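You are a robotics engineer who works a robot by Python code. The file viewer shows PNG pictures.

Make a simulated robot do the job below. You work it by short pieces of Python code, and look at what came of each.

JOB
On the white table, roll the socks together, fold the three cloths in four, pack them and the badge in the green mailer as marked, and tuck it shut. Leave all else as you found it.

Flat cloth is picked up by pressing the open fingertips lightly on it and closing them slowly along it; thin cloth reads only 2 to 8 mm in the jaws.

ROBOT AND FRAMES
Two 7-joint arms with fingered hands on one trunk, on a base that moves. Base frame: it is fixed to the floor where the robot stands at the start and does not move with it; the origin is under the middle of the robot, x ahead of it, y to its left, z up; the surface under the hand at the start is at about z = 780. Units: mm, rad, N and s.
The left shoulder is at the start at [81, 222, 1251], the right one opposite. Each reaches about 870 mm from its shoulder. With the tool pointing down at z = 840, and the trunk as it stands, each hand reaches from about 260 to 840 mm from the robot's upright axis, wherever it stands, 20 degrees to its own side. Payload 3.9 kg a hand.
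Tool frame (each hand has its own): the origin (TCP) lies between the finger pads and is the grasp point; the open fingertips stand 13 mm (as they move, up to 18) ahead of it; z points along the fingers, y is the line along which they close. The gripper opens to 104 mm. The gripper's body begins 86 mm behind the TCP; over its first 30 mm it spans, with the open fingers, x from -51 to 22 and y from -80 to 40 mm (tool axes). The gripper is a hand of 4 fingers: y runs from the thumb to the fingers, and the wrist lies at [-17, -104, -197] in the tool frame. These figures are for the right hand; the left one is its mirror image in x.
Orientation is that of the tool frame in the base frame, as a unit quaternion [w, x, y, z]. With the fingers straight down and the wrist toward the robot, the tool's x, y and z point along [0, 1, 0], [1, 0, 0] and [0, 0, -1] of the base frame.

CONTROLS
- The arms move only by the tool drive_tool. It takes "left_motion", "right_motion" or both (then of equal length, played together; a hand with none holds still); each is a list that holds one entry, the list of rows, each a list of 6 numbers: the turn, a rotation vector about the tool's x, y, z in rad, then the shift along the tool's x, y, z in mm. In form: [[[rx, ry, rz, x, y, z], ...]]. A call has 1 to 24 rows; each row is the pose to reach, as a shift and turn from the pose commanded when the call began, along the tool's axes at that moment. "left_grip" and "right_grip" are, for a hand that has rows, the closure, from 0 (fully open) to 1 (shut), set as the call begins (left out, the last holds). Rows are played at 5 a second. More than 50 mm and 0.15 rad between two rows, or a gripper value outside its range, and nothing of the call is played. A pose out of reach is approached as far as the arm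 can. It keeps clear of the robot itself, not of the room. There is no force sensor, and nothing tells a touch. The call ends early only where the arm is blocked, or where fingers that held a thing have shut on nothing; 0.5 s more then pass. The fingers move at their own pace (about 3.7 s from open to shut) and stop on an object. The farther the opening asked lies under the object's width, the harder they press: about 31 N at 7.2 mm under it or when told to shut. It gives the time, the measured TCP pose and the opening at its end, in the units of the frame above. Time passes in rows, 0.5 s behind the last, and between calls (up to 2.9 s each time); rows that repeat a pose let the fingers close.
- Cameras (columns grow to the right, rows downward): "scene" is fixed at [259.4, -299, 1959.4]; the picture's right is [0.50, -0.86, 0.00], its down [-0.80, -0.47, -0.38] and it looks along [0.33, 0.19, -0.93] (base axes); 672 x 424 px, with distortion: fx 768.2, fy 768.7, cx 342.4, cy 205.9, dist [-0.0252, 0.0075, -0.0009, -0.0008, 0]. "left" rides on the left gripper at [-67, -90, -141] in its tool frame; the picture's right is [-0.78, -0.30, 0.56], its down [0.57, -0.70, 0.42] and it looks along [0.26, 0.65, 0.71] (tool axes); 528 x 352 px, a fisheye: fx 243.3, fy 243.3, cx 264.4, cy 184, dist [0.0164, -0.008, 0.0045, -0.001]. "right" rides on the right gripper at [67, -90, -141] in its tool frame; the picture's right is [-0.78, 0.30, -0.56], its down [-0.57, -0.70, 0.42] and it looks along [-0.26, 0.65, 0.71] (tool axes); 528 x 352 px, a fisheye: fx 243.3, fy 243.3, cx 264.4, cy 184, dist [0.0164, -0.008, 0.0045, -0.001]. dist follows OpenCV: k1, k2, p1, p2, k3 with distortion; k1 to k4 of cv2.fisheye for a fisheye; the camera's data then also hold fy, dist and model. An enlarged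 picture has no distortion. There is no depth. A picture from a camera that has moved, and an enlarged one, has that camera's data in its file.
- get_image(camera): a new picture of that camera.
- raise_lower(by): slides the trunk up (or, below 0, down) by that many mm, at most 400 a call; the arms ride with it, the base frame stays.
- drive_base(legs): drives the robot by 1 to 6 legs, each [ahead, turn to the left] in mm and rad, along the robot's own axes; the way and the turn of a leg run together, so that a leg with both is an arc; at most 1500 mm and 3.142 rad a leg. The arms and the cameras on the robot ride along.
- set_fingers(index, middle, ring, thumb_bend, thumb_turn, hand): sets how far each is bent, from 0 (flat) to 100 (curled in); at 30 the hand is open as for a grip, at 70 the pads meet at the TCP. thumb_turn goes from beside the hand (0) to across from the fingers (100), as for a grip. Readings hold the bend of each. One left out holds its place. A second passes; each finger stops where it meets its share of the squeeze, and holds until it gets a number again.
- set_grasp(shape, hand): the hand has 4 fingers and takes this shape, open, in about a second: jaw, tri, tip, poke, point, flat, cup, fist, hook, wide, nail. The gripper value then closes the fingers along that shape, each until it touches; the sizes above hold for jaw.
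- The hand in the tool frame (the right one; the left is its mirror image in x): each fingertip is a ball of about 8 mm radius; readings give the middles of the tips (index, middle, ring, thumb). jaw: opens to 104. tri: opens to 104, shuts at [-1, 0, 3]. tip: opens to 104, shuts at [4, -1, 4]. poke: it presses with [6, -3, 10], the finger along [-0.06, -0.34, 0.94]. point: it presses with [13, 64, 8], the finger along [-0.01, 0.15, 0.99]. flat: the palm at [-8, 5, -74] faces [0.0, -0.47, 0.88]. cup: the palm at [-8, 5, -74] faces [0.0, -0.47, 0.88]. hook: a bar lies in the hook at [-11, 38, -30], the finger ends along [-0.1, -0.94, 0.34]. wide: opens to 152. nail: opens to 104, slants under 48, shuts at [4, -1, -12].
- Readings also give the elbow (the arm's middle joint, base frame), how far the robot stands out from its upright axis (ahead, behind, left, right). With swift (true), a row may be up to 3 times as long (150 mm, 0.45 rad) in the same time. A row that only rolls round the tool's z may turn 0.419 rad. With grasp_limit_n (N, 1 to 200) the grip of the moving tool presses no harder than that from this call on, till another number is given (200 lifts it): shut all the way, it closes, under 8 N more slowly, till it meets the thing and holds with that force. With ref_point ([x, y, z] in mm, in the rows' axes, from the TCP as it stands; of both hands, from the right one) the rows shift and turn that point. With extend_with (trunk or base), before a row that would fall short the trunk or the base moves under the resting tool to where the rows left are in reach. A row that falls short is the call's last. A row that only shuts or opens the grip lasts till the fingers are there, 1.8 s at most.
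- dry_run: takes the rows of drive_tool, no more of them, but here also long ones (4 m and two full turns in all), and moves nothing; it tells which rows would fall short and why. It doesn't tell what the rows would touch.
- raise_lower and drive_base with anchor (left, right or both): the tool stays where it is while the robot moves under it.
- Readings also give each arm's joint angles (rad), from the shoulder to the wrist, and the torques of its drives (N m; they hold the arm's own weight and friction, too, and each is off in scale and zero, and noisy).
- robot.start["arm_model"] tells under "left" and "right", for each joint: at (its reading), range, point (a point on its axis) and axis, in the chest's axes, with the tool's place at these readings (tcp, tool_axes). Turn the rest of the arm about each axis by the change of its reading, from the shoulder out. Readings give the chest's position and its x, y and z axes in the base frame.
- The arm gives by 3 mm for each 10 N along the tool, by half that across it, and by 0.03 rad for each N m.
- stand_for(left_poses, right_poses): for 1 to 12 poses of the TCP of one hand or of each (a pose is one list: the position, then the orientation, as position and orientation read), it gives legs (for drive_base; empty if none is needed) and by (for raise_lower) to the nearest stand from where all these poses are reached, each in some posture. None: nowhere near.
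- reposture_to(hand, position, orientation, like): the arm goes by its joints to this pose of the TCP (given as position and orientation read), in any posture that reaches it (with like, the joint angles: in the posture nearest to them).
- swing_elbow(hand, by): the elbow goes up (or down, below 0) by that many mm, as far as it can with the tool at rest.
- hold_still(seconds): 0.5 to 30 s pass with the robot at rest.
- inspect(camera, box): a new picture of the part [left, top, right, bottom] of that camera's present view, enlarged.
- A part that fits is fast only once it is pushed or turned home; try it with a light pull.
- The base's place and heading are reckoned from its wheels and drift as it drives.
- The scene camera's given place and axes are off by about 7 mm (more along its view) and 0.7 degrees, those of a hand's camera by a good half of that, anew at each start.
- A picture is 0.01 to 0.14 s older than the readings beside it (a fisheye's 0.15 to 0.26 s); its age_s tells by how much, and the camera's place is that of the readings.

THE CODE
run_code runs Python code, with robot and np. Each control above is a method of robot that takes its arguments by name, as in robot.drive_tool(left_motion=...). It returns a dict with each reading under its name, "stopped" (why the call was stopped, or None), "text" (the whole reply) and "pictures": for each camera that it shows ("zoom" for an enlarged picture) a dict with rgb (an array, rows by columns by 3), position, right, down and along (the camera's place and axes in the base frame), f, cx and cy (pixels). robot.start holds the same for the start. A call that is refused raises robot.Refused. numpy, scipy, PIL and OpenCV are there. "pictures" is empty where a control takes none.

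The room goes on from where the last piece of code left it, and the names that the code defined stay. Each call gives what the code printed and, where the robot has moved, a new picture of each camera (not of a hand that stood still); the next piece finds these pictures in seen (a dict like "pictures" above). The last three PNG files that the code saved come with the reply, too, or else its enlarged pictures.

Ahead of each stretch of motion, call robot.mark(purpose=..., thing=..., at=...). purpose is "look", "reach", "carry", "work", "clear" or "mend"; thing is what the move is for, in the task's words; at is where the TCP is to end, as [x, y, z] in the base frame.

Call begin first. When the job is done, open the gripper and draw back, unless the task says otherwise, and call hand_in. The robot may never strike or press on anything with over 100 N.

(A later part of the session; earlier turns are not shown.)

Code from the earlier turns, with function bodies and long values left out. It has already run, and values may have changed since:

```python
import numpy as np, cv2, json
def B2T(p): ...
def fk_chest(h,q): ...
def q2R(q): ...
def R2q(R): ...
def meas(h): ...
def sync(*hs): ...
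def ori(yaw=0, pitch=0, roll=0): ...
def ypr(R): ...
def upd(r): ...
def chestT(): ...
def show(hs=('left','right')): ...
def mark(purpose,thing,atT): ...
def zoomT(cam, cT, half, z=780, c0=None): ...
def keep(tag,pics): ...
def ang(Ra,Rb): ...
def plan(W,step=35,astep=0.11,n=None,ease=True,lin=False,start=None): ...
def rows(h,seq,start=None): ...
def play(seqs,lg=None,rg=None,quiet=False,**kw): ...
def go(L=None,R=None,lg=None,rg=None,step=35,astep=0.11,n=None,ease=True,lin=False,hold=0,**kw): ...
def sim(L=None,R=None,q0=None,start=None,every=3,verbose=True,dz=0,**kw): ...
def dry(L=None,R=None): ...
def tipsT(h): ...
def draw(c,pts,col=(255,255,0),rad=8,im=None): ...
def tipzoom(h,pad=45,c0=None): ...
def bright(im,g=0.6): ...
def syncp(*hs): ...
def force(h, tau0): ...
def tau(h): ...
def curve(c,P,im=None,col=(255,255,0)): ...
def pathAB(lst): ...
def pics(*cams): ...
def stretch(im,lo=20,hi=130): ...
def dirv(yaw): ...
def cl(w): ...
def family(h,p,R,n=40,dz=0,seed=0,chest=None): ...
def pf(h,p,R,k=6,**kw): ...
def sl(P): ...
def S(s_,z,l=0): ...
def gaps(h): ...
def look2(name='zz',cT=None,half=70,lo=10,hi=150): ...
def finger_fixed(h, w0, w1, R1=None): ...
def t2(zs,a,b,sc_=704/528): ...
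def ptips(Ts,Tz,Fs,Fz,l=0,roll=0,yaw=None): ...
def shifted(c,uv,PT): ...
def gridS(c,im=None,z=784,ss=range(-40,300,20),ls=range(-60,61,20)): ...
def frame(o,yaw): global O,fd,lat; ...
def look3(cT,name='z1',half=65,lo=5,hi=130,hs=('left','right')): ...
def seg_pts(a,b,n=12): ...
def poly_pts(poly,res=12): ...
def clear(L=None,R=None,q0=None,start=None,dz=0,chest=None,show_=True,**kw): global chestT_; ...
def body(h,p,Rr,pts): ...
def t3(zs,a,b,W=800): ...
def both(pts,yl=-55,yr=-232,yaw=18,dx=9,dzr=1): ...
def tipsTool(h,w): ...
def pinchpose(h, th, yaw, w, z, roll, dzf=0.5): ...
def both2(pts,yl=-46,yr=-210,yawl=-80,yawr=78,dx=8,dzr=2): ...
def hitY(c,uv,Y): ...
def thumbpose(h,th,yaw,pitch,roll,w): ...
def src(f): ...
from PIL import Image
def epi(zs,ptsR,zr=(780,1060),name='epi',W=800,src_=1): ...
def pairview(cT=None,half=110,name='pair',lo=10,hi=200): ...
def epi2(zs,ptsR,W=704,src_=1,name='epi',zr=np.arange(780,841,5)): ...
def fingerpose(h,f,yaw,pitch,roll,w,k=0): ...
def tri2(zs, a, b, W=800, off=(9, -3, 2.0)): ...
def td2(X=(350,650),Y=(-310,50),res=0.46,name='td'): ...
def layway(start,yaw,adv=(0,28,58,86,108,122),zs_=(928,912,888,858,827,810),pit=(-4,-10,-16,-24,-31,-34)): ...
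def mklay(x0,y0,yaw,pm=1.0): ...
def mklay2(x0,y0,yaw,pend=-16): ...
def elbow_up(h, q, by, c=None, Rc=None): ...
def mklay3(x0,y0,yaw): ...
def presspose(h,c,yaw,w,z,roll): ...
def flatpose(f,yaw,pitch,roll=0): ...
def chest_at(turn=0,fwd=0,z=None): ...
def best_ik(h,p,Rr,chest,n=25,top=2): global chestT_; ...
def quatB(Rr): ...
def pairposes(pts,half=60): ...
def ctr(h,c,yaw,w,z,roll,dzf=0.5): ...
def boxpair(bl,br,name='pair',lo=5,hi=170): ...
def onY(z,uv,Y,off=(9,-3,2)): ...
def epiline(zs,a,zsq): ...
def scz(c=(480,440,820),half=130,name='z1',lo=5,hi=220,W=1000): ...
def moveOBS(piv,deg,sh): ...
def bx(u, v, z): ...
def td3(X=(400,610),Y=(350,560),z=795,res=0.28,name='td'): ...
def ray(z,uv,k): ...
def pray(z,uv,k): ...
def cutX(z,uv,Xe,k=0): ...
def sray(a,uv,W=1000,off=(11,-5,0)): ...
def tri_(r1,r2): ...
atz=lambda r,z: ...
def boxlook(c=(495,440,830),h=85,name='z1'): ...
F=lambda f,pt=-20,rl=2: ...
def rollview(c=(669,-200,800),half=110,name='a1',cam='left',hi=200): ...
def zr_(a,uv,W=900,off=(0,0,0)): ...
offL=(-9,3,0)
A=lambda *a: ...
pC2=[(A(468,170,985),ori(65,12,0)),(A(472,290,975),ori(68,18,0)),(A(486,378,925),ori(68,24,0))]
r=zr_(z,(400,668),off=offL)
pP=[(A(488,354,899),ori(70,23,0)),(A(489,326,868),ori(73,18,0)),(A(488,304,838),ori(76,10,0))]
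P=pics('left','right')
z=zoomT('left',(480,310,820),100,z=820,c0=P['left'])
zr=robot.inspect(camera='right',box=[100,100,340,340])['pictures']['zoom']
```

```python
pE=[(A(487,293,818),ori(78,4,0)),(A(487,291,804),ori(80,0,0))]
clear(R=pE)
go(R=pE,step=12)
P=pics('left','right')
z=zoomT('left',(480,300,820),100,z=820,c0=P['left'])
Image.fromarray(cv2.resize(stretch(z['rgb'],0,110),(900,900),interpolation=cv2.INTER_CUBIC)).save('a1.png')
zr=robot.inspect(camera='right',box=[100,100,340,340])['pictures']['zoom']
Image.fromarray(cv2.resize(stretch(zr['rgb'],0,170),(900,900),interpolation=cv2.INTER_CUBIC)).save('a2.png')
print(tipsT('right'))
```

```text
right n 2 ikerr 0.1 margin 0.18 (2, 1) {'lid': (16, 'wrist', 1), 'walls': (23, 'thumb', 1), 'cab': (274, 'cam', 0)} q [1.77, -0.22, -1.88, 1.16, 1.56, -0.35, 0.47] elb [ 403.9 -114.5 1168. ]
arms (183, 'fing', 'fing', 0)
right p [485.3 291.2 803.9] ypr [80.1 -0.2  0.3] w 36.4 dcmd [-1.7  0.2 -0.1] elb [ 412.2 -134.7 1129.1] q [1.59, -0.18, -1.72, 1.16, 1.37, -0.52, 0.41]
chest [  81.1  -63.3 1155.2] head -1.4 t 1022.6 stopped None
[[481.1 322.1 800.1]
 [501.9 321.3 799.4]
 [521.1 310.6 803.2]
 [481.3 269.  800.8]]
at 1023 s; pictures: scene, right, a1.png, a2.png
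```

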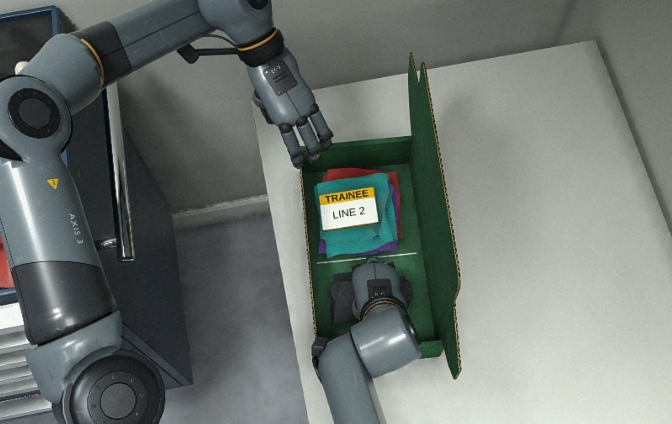

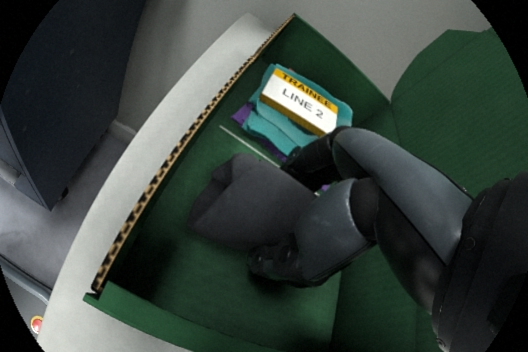

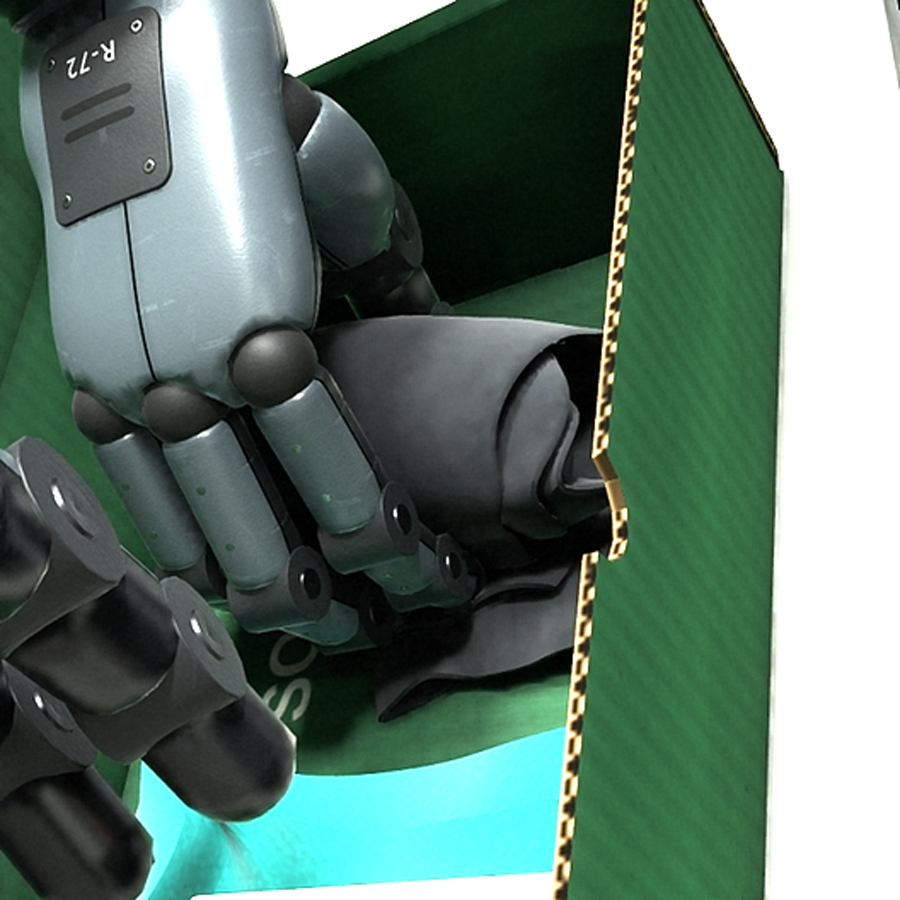

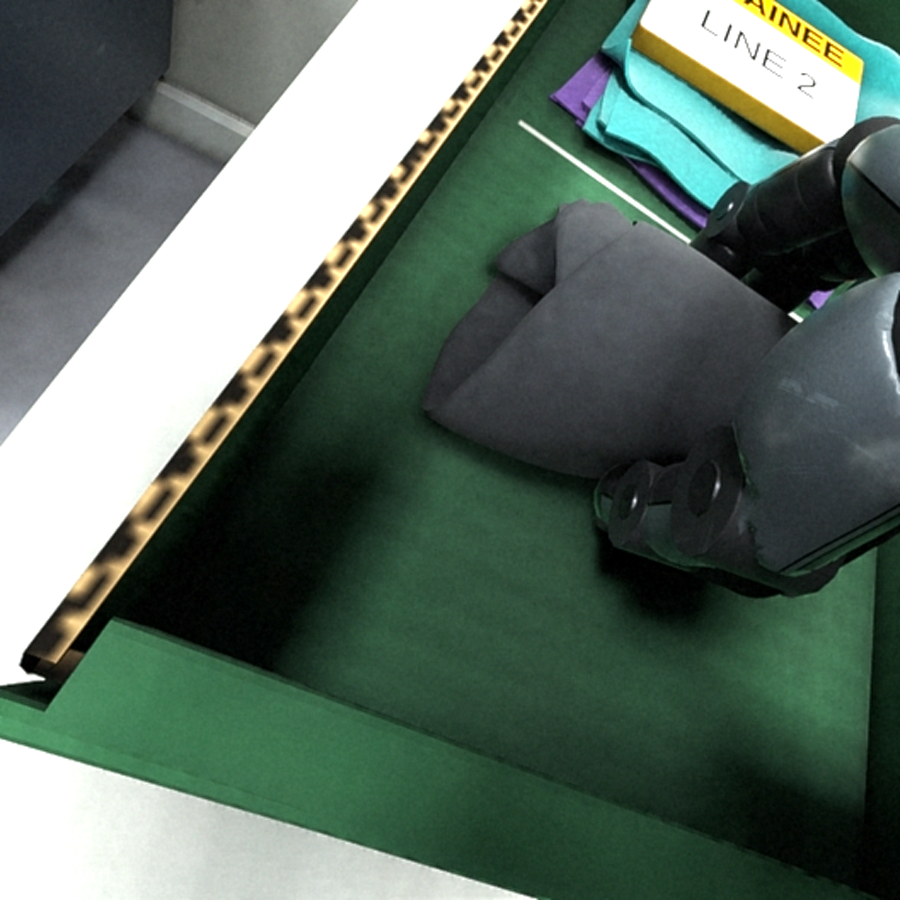

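```python
mark('clear','socks',(480,285,900))
go(R=[(A(487,291,806),ori(80,0,0))],n=1,hold=6,rg=cl(92),grasp_limit_n=10)
print(tipsT('right'))
P=pics('left','right')
z=zoomT('left',(480,300,820),100,z=820,c0=P['left'])
Image.fromarray(cv2.resize(stretch(z['rgb'],0,110),(900,900),interpolation=cv2.INTER_CUBIC)).save('a1.png')
zr=robot.inspect(camera='right',box=[100,100,340,340])['pictures']['zoom']
Image.fromarray(cv2.resize(stretch(zr['rgb'],0,170),(900,900),interpolation=cv2.INTER_CUBIC)).save('a2.png')
```

```text
right p [485.3 290.5 805. ] ypr [80.1 -0.3  0.2] w 92.5 dcmd [-1.7 -0.5 -1. ] elb [ 413.8 -138.9 1122.9] q [1.57, -0.18, -1.69, 1.17, 1.33, -0.55, 0.41]
chest [  81.2  -62.9 1154.7] head -1.4 t 1024.4 stopped None
[[482.9 344.8 801.3]
 [505.7 341.8 800.9]
 [527.6 336.4 803.5]
 [476.  236.7 802.6]]
at 1025 s; pictures: scene, right, a1.png, a2.png
```

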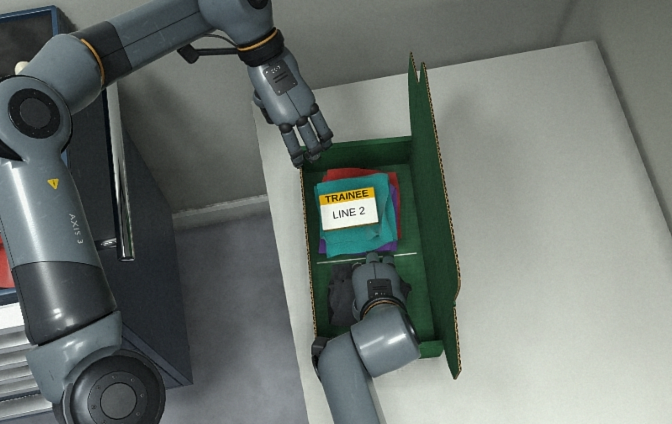

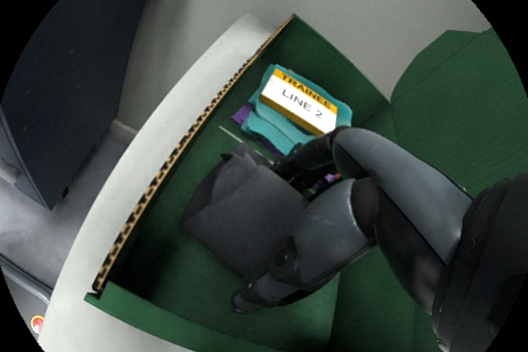

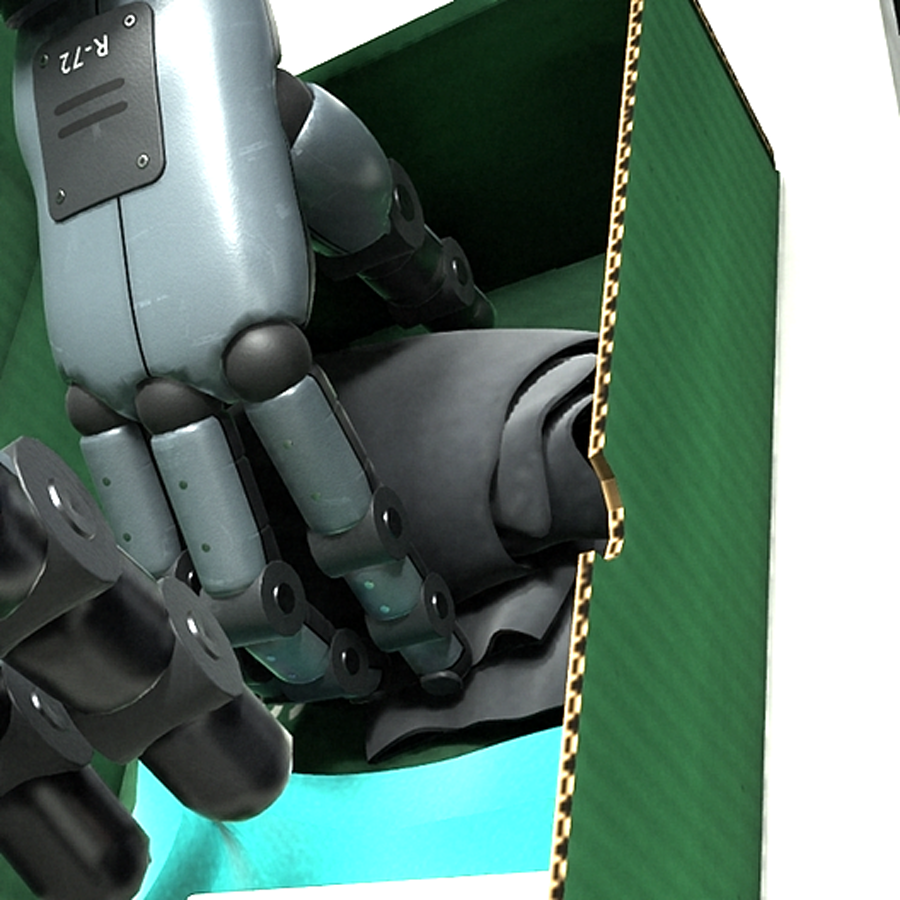

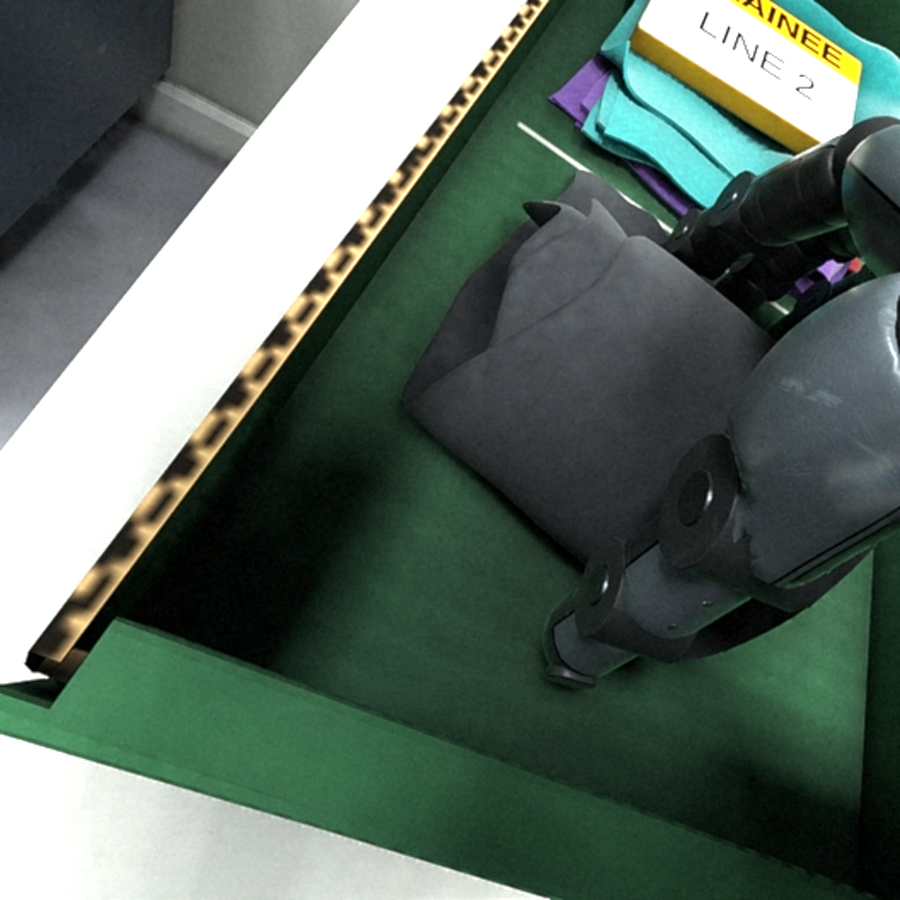

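```python
upd(robot.raise_lower(by=110)); sync(); show()
P=pics('left','right')
z=zoomT('left',(480,300,820),100,z=820,c0=P['left'])
Image.fromarray(cv2.resize(stretch(z['rgb'],0,110),(900,900),interpolation=cv2.INTER_CUBIC)).save('a1.png')
zr=zoomT('right',(490,310,800),90,z=800,c0=P['right'])
Image.fromarray(cv2.resize(stretch(zr['rgb'],0,150),(900,900),interpolation=cv2.INTER_CUBIC)).save('a2.png')
zs_=scz((490,320,800),110,'a3',hi=150)
```

```text
left p [ 414.7  521.4 1062.8] ypr [-66.3   4.2   0.2] w 70.0 dcmd [0. 0. 0.] elb [ 134.  425. 1372.] q [1.11, 2.13, -1.9, 1.35, -0.26, 1.4, 0.96]
right p [485.6 290.9 914.4] ypr [80.2 -0.3  0.2] w 92.6 dcmd [0. 0. 0.] elb [ 413.7 -137.6 1232.9] q [1.57, -0.18, -1.7, 1.17, 1.34, -0.55, 0.41]
chest [  81.5  -62.6 1264. ] head -1.4 t 1026.5 stopped None
at 1026 s; pictures: scene, right, left, a1.png, a2.png, a3.png
```

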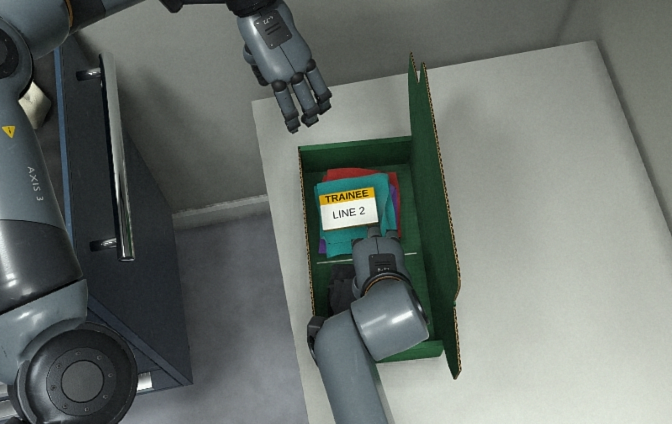

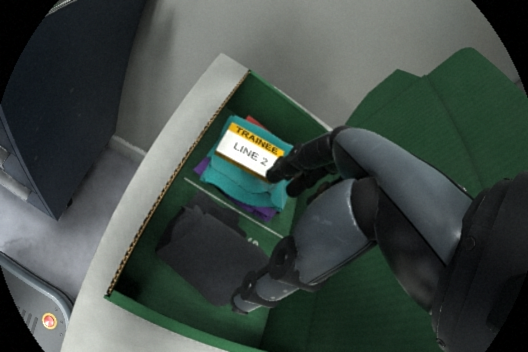

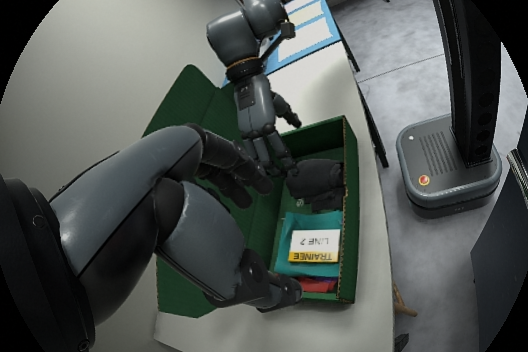

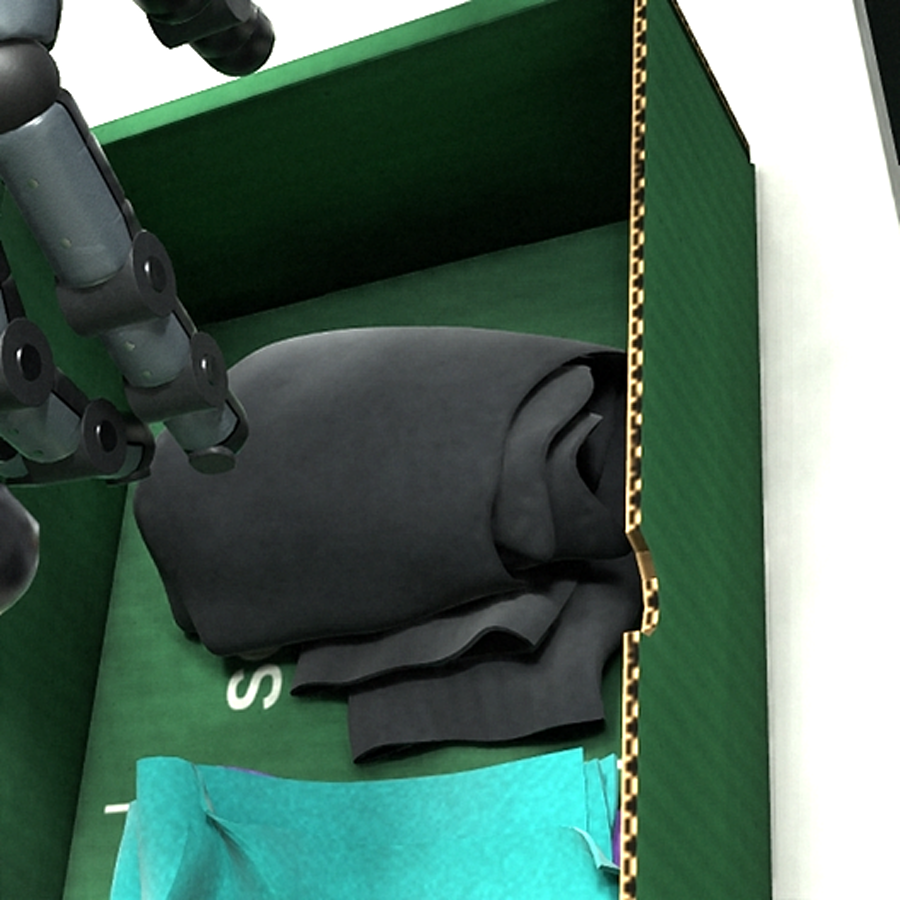

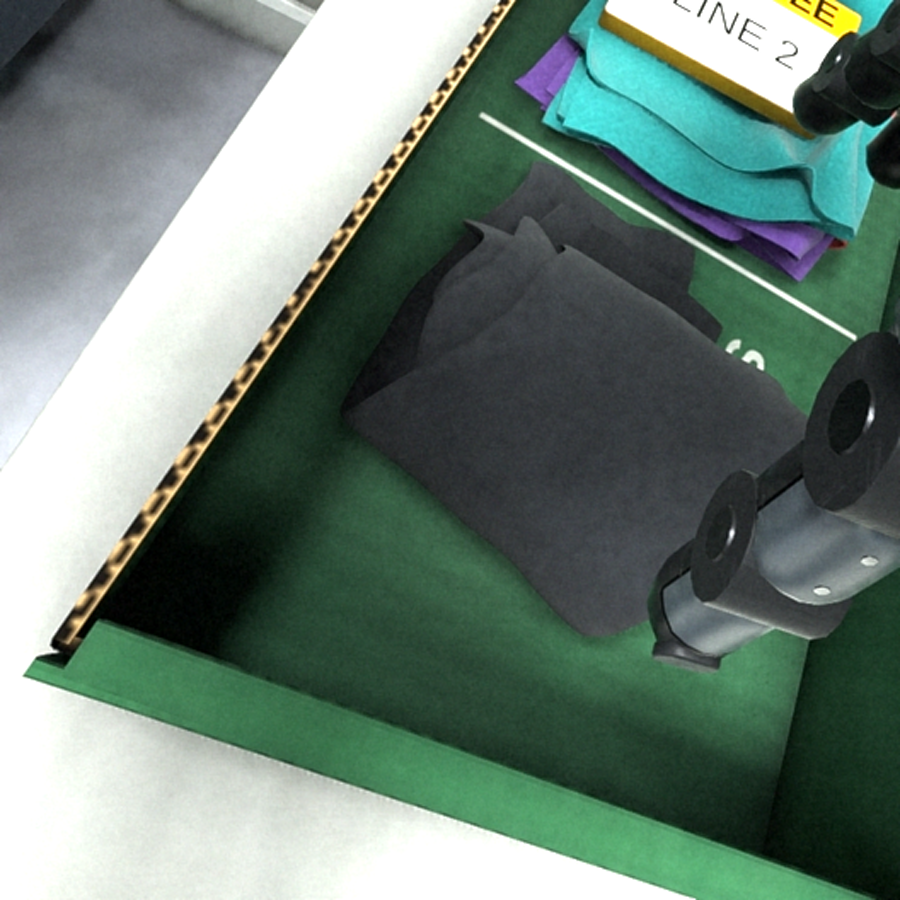

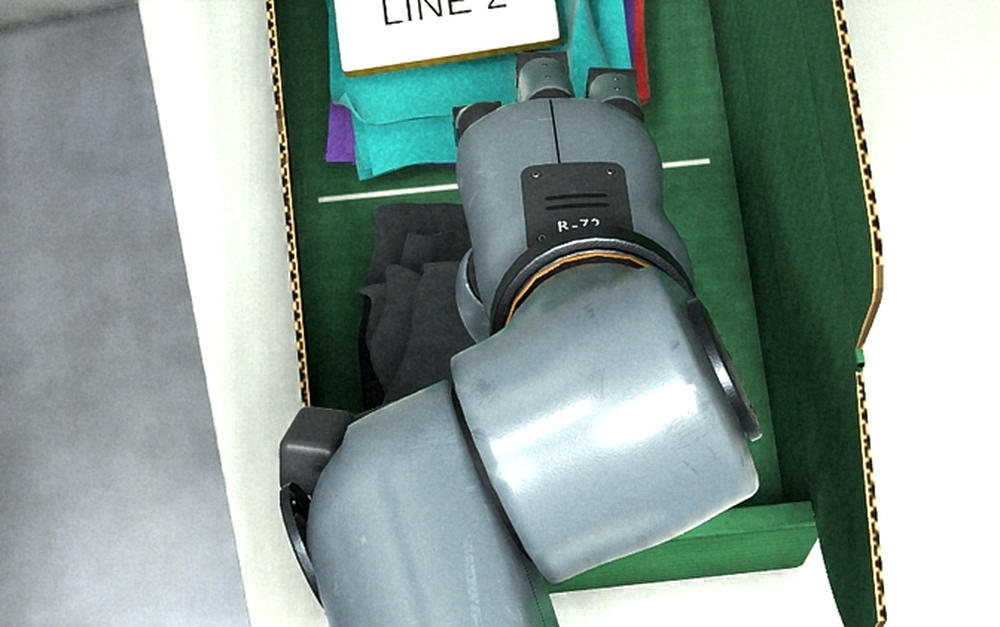

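```python
print('cuff corner',tri_(zr_(z,(603,720),off=offL),zr_(zr,(538,162))))
print('cuff corner2',tri_(zr_(z,(355,762),off=offL),zr_(zr,(697,248))))
print('inner cuff',tri_(zr_(z,(292,692),off=offL),zr_(zr,(722,328))))
print('edge',tri_(zr_(z,(497,520),off=offL),zr_(zr,(563,248))))
for uv in [(342,412),(450,500),(595,637)]: print('near side',atz(zr_(zr,uv),795),atz(zr_(zr,uv),805))
for uv in [(210,652),(350,635),(510,585)]: print('far side',atz(zr_(z,uv,off=offL),800),atz(zr_(z,uv,off=offL),810))
for uv in [(300,338),(400,327),(550,342)]: print('top sil',[atz(zr_(z,uv,off=offL),k) for k in (820,830,840)])
for uv in [(600,270),(700,340),(790,400)]: print('top sil R',[atz(zr_(zr,uv),k) for k in (820,830,840)])
```

```text
cuff corner (array([450., 370., 793.]), [0.7, 0.7])
cuff corner2 (array([513., 367., 791.]), [0.8, 0.8])
inner cuff (array([530., 343., 791.]), [0.5, 0.5])
edge (array([460., 330., 824.]), [0.8, 0.8])
near side [428. 277. 795.] [427. 274. 805.]
near side [462. 265. 795.] [460. 263. 805.]
near side [512. 243. 795.] [507. 242. 805.]
far side [549. 331. 800.] [543. 337. 810.]
far side [508. 336. 800.] [504. 342. 810.]
far side [466. 333. 800.] [462. 340. 810.]
top sil [array([511., 254., 820.]), array([506., 262., 830.]), array([501., 271., 840.])]
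top sil [array([482., 261., 820.]), array([478., 270., 830.]), array([474., 278., 840.])]
top sil [array([444., 281., 820.]), array([440., 289., 830.]), array([437., 297., 840.])]
top sil R [array([474., 330., 820.]), array([471., 325., 830.]), array([468., 320., 840.])]
top sil R [array([510., 322., 820.]), array([506., 318., 830.]), array([501., 313., 840.])]
top sil R [array([545., 315., 820.]), array([539., 311., 830.]), array([533., 307., 840.])]
at 1026 s; pictures: none, as the robot has not moved
```

```python
w1=[(A(483,280,880),ori(80,2,0)),(A(482,274,848),ori(80,4,0))]
w2=[(A(482,276,831),ori(80,4,0)),(A(484,300,830),ori(80,4,0)),(A(486,322,831),ori(80,4,0))]
clear(R=w1+w2); dry(R=w1+w2)
mark('work','socks',(486,322,831))
go(R=w1,n=13,rg=cl(4),grasp_limit_n=10)
go(R=w2,step=7)
P=pics('left','right')
z=zoomT('left',(480,300,820),100,z=820,c0=P['left'])
Image.fromarray(cv2.resize(stretch(z['rgb'],0,110),(900,900),interpolation=cv2.INTER_CUBIC)).save('a1.png')
zr=zoomT('right',(490,310,800),90,z=800,c0=P['right'])
Image.fromarray(cv2.resize(stretch(zr['rgb'],0,150),(900,900),interpolation=cv2.INTER_CUBIC)).save('a2.png')
```

```text
right n 5 ikerr 29.2 margin 0.03 (2, 4) {'lid': (3, 'wrist', 4), 'walls': (17, 'thumb', 2), 'cab': (264, 'cam', 4)} q [1.15, -0.37, -1.54, 0.78, 1.07, -0.54, 0.13] elb [ 358.8 -119.5 1135.3]
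arms (202, 'fing', 'fing', 0)
right hand would fall short: row 4, 5 (row 4: the arm would meet the robot's body; short by 12.0 mm and 0.0 rad; the last pose is in reach with the trunk moved by -150.0 mm; with extend_with the robot looks for a place from which the rows are in reach)
right fingertips at the last pose, as now bent (base frame): [[602.0, -113.0, 831.0], [615.0, -132.0, 831.0], [626.0, -153.0, 834.0], [517.0, -179.0, 825.0]]
right p [482.  274.5 848.6] ypr [80.2  4.1 -0.2] w 13.1 dcmd [-0.   0.5  0.6] elb [ 404.8 -164.3 1166.9] q [1.3, -0.16, -1.72, 1.15, 1.01, -0.46, 0.46]
chest [  81.1  -62.7 1266. ] head -1.4 t 1029.5 stopped None
right p [482.8 288.2 830.5] ypr [80.2  3.9 -0.1] w 2.4 dcmd [ -3.2 -33.8  -0.5] elb [ 387.7 -141.1 1158.9] q [1.27, -0.26, -1.74, 0.99, 1.1, -0.43, 0.36]
chest [  81.1  -63.  1266. ] head -1.4 t 1031.3 stopped None
at 1031 s; pictures: scene, right, a1.png, a2.png
```

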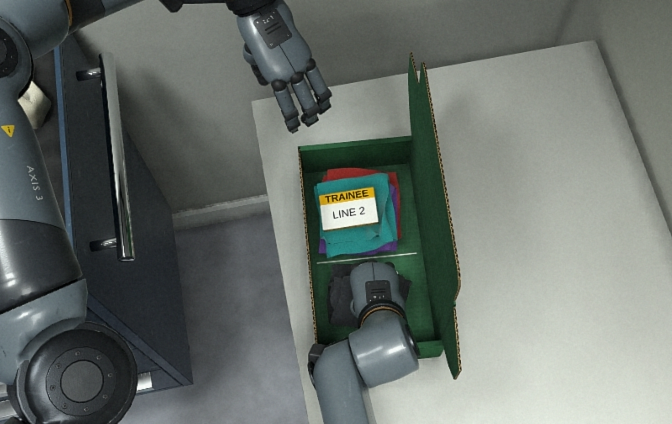

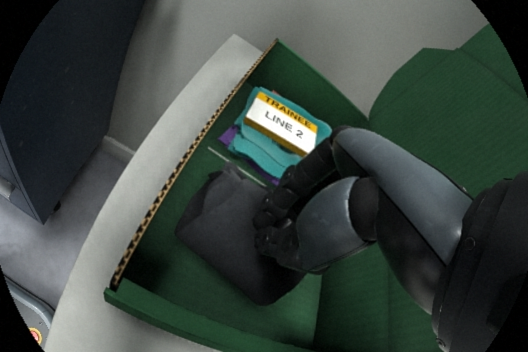

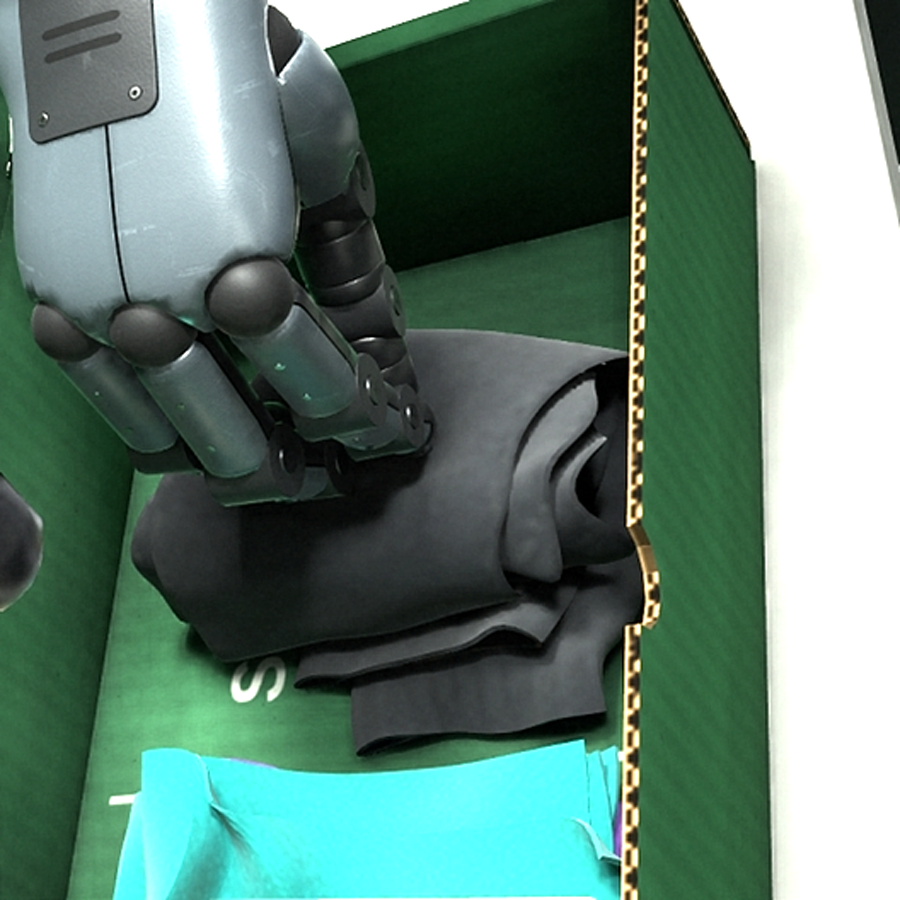

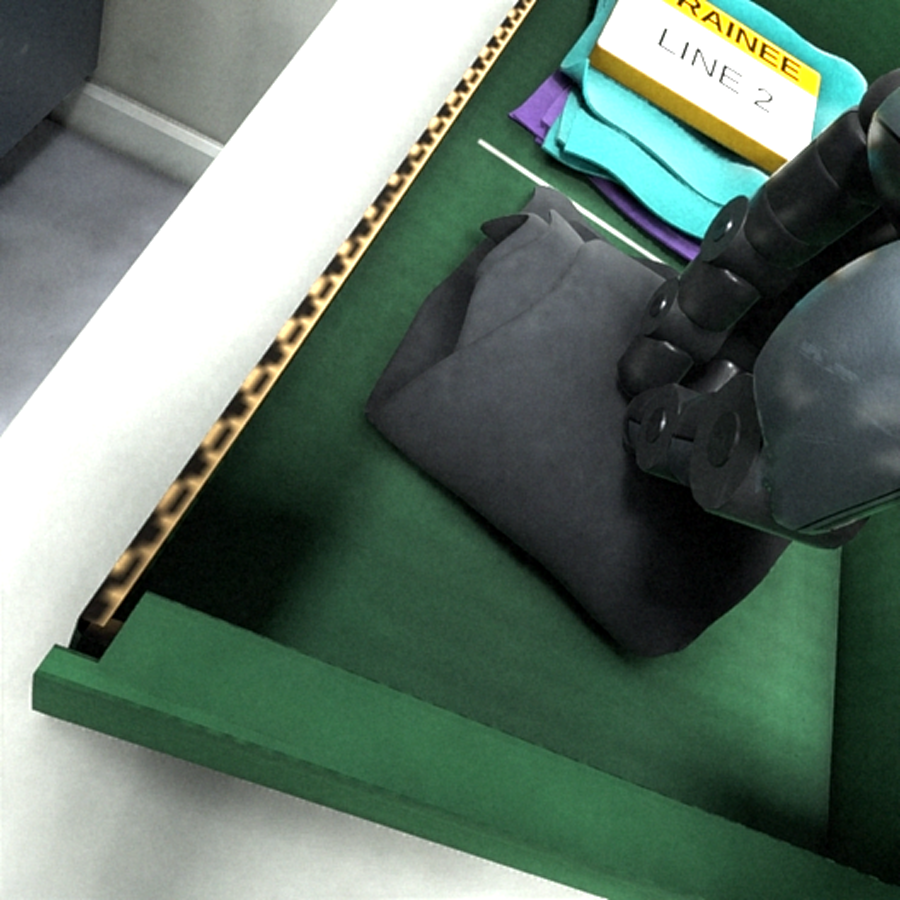

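```python
sync('right')
w3=[(A(484,308,828),ori(78,12,0)),(A(486,327,829),ori(76,20,0))]
clear(R=w3); t=dry(R=w3)
```

```text
right n 4 ikerr 0.0 margin 0.09 (2, 3) {'lid': (21, 'wrist', 0), 'walls': (26, 'thumb', 0), 'cab': (261, 'cam', 3)} q [0.96, -0.31, -1.62, 0.82, 0.49, -0.2, 0.6] elb [ 345.5 -145.  1097.8]
arms (221, 'fing', 'fing', 3)
right hand would fall short: row 1, 2 (row 1: the arm would meet the robot's body; short by 9.0 mm and 0.07 rad; the last pose is in reach with the trunk moved by -50.0 mm; with extend_with the robot looks for a place from which the rows are in reach)
right fingertips at the last pose, as now bent (base frame): [[569.0, -139.0, 828.0], [579.0, -154.0, 829.0], [584.0, -173.0, 830.0], [561.0, -151.0, 825.0]]
at 1031 s; pictures: scene
```

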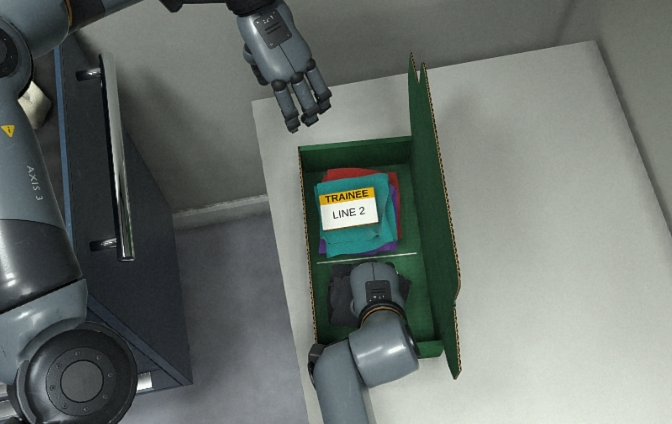

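```python
upd(robot.raise_lower(by=-70,anchor='right')); sync(); show()
w3=[(A(484,308,828),ori(79,8,0)),(A(486,328,829),ori(78,12,0))]
clear(R=w3); t=dry(R=w3)
if 'every row' in t:
    go(R=w3,step=7)
P=pics('left','right')
z=zoomT('left',(480,300,820),100,z=820,c0=P['left'])
Image.fromarray(cv2.resize(stretch(z['rgb'],0,110),(900,900),interpolation=cv2.INTER_CUBIC)).save('a1.png')
zr=zoomT('right',(490,310,800),90,z=800,c0=P['right'])
Image.fromarray(cv2.resize(stretch(zr['rgb'],0,150),(900,900),interpolation=cv2.INTER_CUBIC)).save('a2.png')
```

```text
left p [414.9 521.5 993.8] ypr [-66.2   4.1   0.1] w 70.0 dcmd [0. 0. 0.] elb [ 133.8  426.4 1301. ] q [1.14, 2.13, -1.93, 1.34, -0.27, 1.4, 0.97]
right p [483.  288.7 830.9] ypr [80.1  4.  -0.3] w 1.6 dcmd [0. 0. 0.] elb [ 415.2 -160.1 1125.1] q [1.4, -0.14, -1.65, 1.22, 1.08, -0.54, 0.46]
chest [  81.1  -63.  1195. ] head -1.4 t 1033.1 stopped None
right n 2 ikerr 0.0 margin 0.17 (2, 1) {'lid': (22, 'wrist', 0), 'walls': (36, 'thumb', 0), 'cab': (261, 'cam', 1)} q [1.31, -0.23, -1.64, 1.07, 0.89, -0.41, 0.57] elb [ 395.1 -143.5 1099.6]
arms (173, 'fing', 'fing', 1)
every row is in reach
right fingertips at the last pose, as now bent (base frame): [[569.0, -138.0, 826.0], [579.0, -153.0, 827.0], [584.0, -172.0, 829.0], [560.0, -151.0, 825.0]]
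right p [485.7 327.4 829.6] ypr [78.  12.   0.2] w 1.6 dcmd [-0.3 -0.6  0.6] elb [ 395.  -145.  1098.1] q [1.3, -0.23, -1.63, 1.07, 0.89, -0.42, 0.55]
chest [  81.2  -63.2 1195.2] head -1.4 t 1034.9 stopped None
at 1035 s; pictures: scene, right, left, a1.png, a2.png
```

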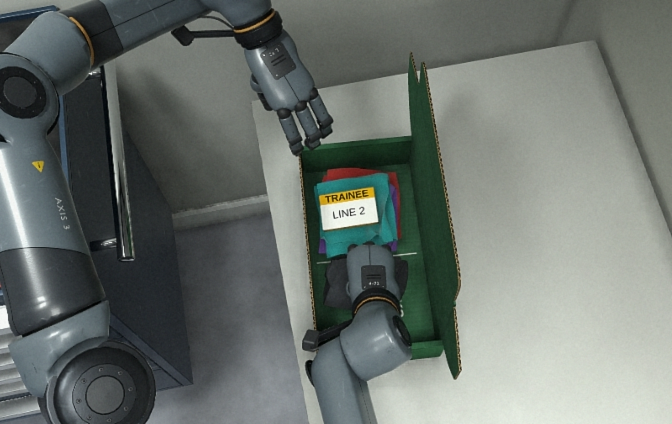

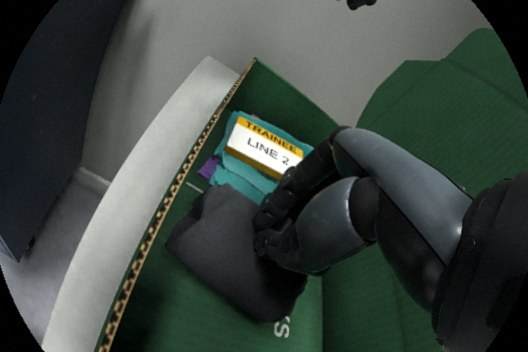

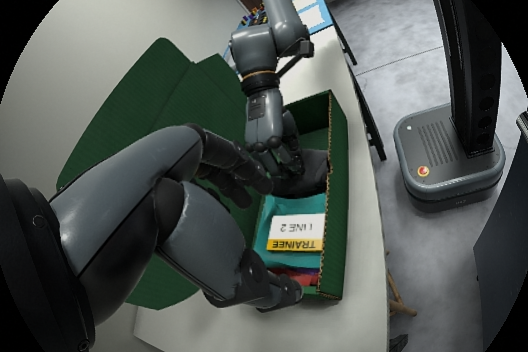

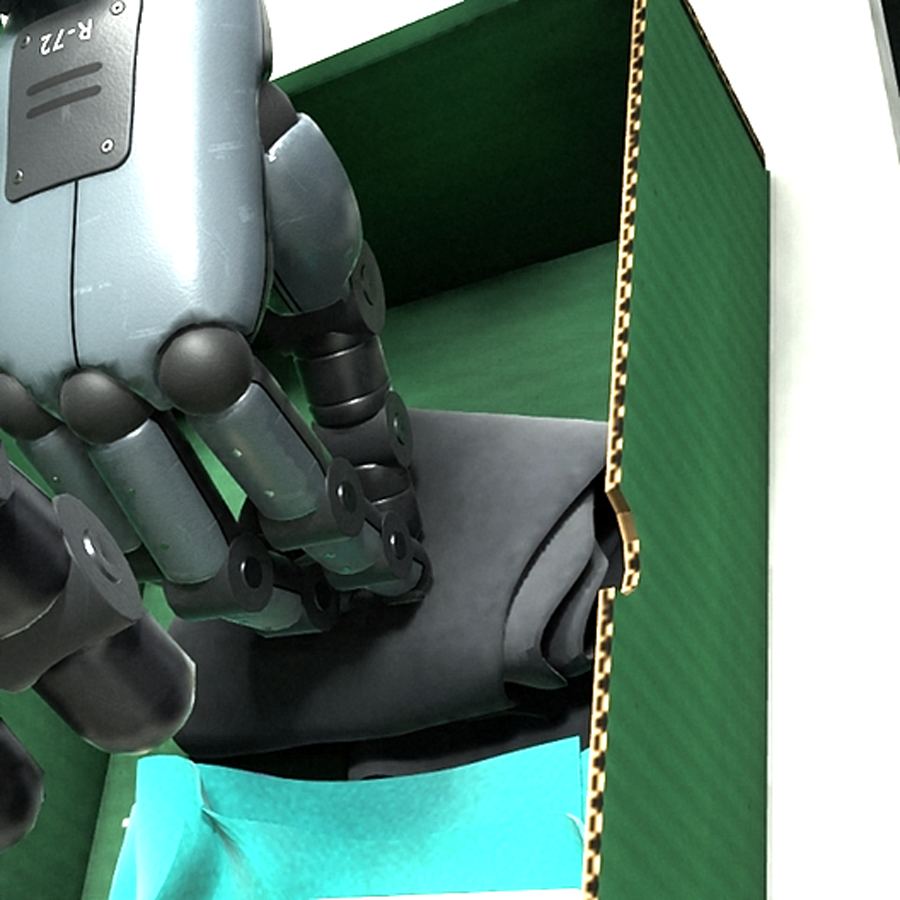

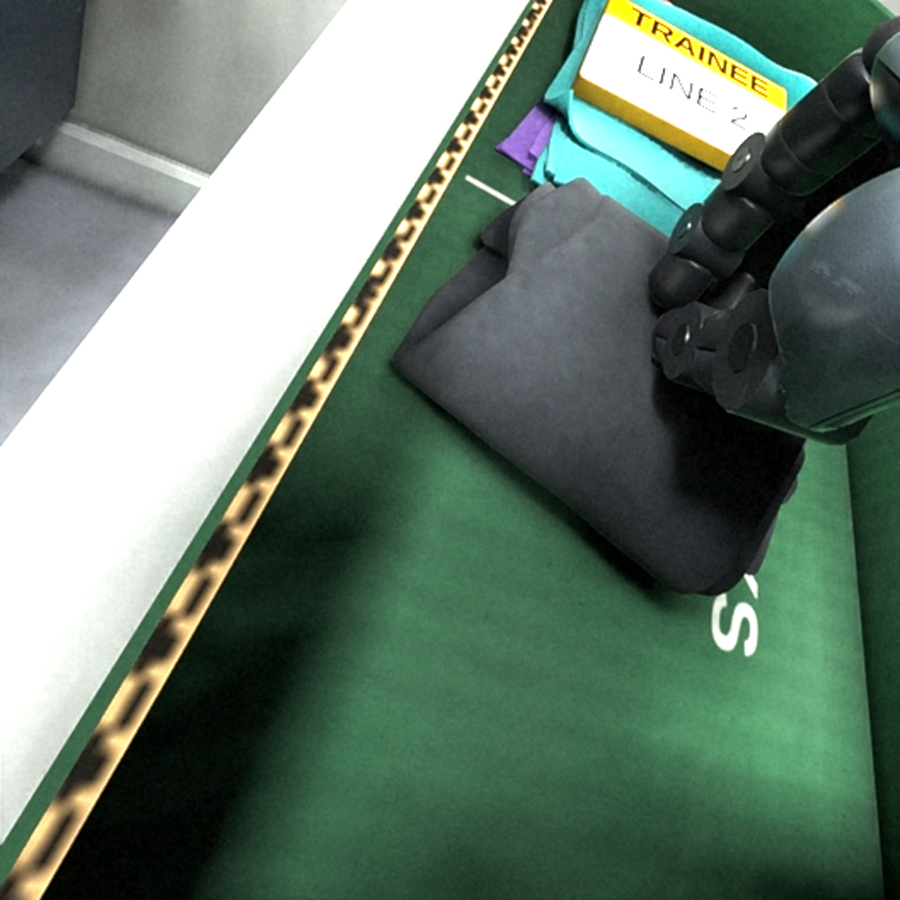

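```python
w4=[(A(485,327,858),ori(77,12,0)),(A(474,285,915),ori(70,10,0)),(A(458,215,945),ori(60,8,0))]
clear(R=w4); t=dry(R=w4)
if 'every row' in t:
    mark('clear','socks',w4[-1][0])
    go(R=w4,step=25)
P=pics('left','right')
z=zoomT('left',(480,320,820),100,z=820,c0=P['left'])
Image.fromarray(cv2.resize(stretch(z['rgb'],0,110),(900,900),interpolation=cv2.INTER_CUBIC)).save('a1.png')
zr=zoomT('right',(490,330,800),90,z=800,c0=P['right'])
Image.fromarray(cv2.resize(stretch(zr['rgb'],0,150),(900,900),interpolation=cv2.INTER_CUBIC)).save('a2.png')
zs_=scz((490,340,800),110,'a3',hi=150)
```

```text
right n 7 ikerr 0.0 margin 0.2 (2, 0) {'lid': (26, 'wrist', 0), 'walls': (45, 'fing', 0), 'cab': (261, 'cam', 0)} q [1.3, 0.2, -1.46, 1.86, 0.58, -1.02, 1.06] elb [ 441.2 -255.5 1122.2]
arms (155, 'fing', 'fing', 1)
every row is in reach
right fingertips at the last pose, as now bent (base frame): [[468.0, -193.0, 941.0], [473.0, -211.0, 942.0], [472.0, -230.0, 945.0], [455.0, -203.0, 941.0]]
right p [458.4 214.5 944.6] ypr [60.   8.6  0.2] w 2.6 dcmd [ 0.4 -0.5 -0.4] elb [ 452.  -254.4 1166. ] q [1.45, 0.24, -1.56, 1.87, 0.6, -0.91, 1.21]
chest [  81.3  -63.3 1195.3] head -1.4 t 1037.3 stopped None
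at 1037 s; pictures: scene, right, a1.png, a2.png, a3.png
```

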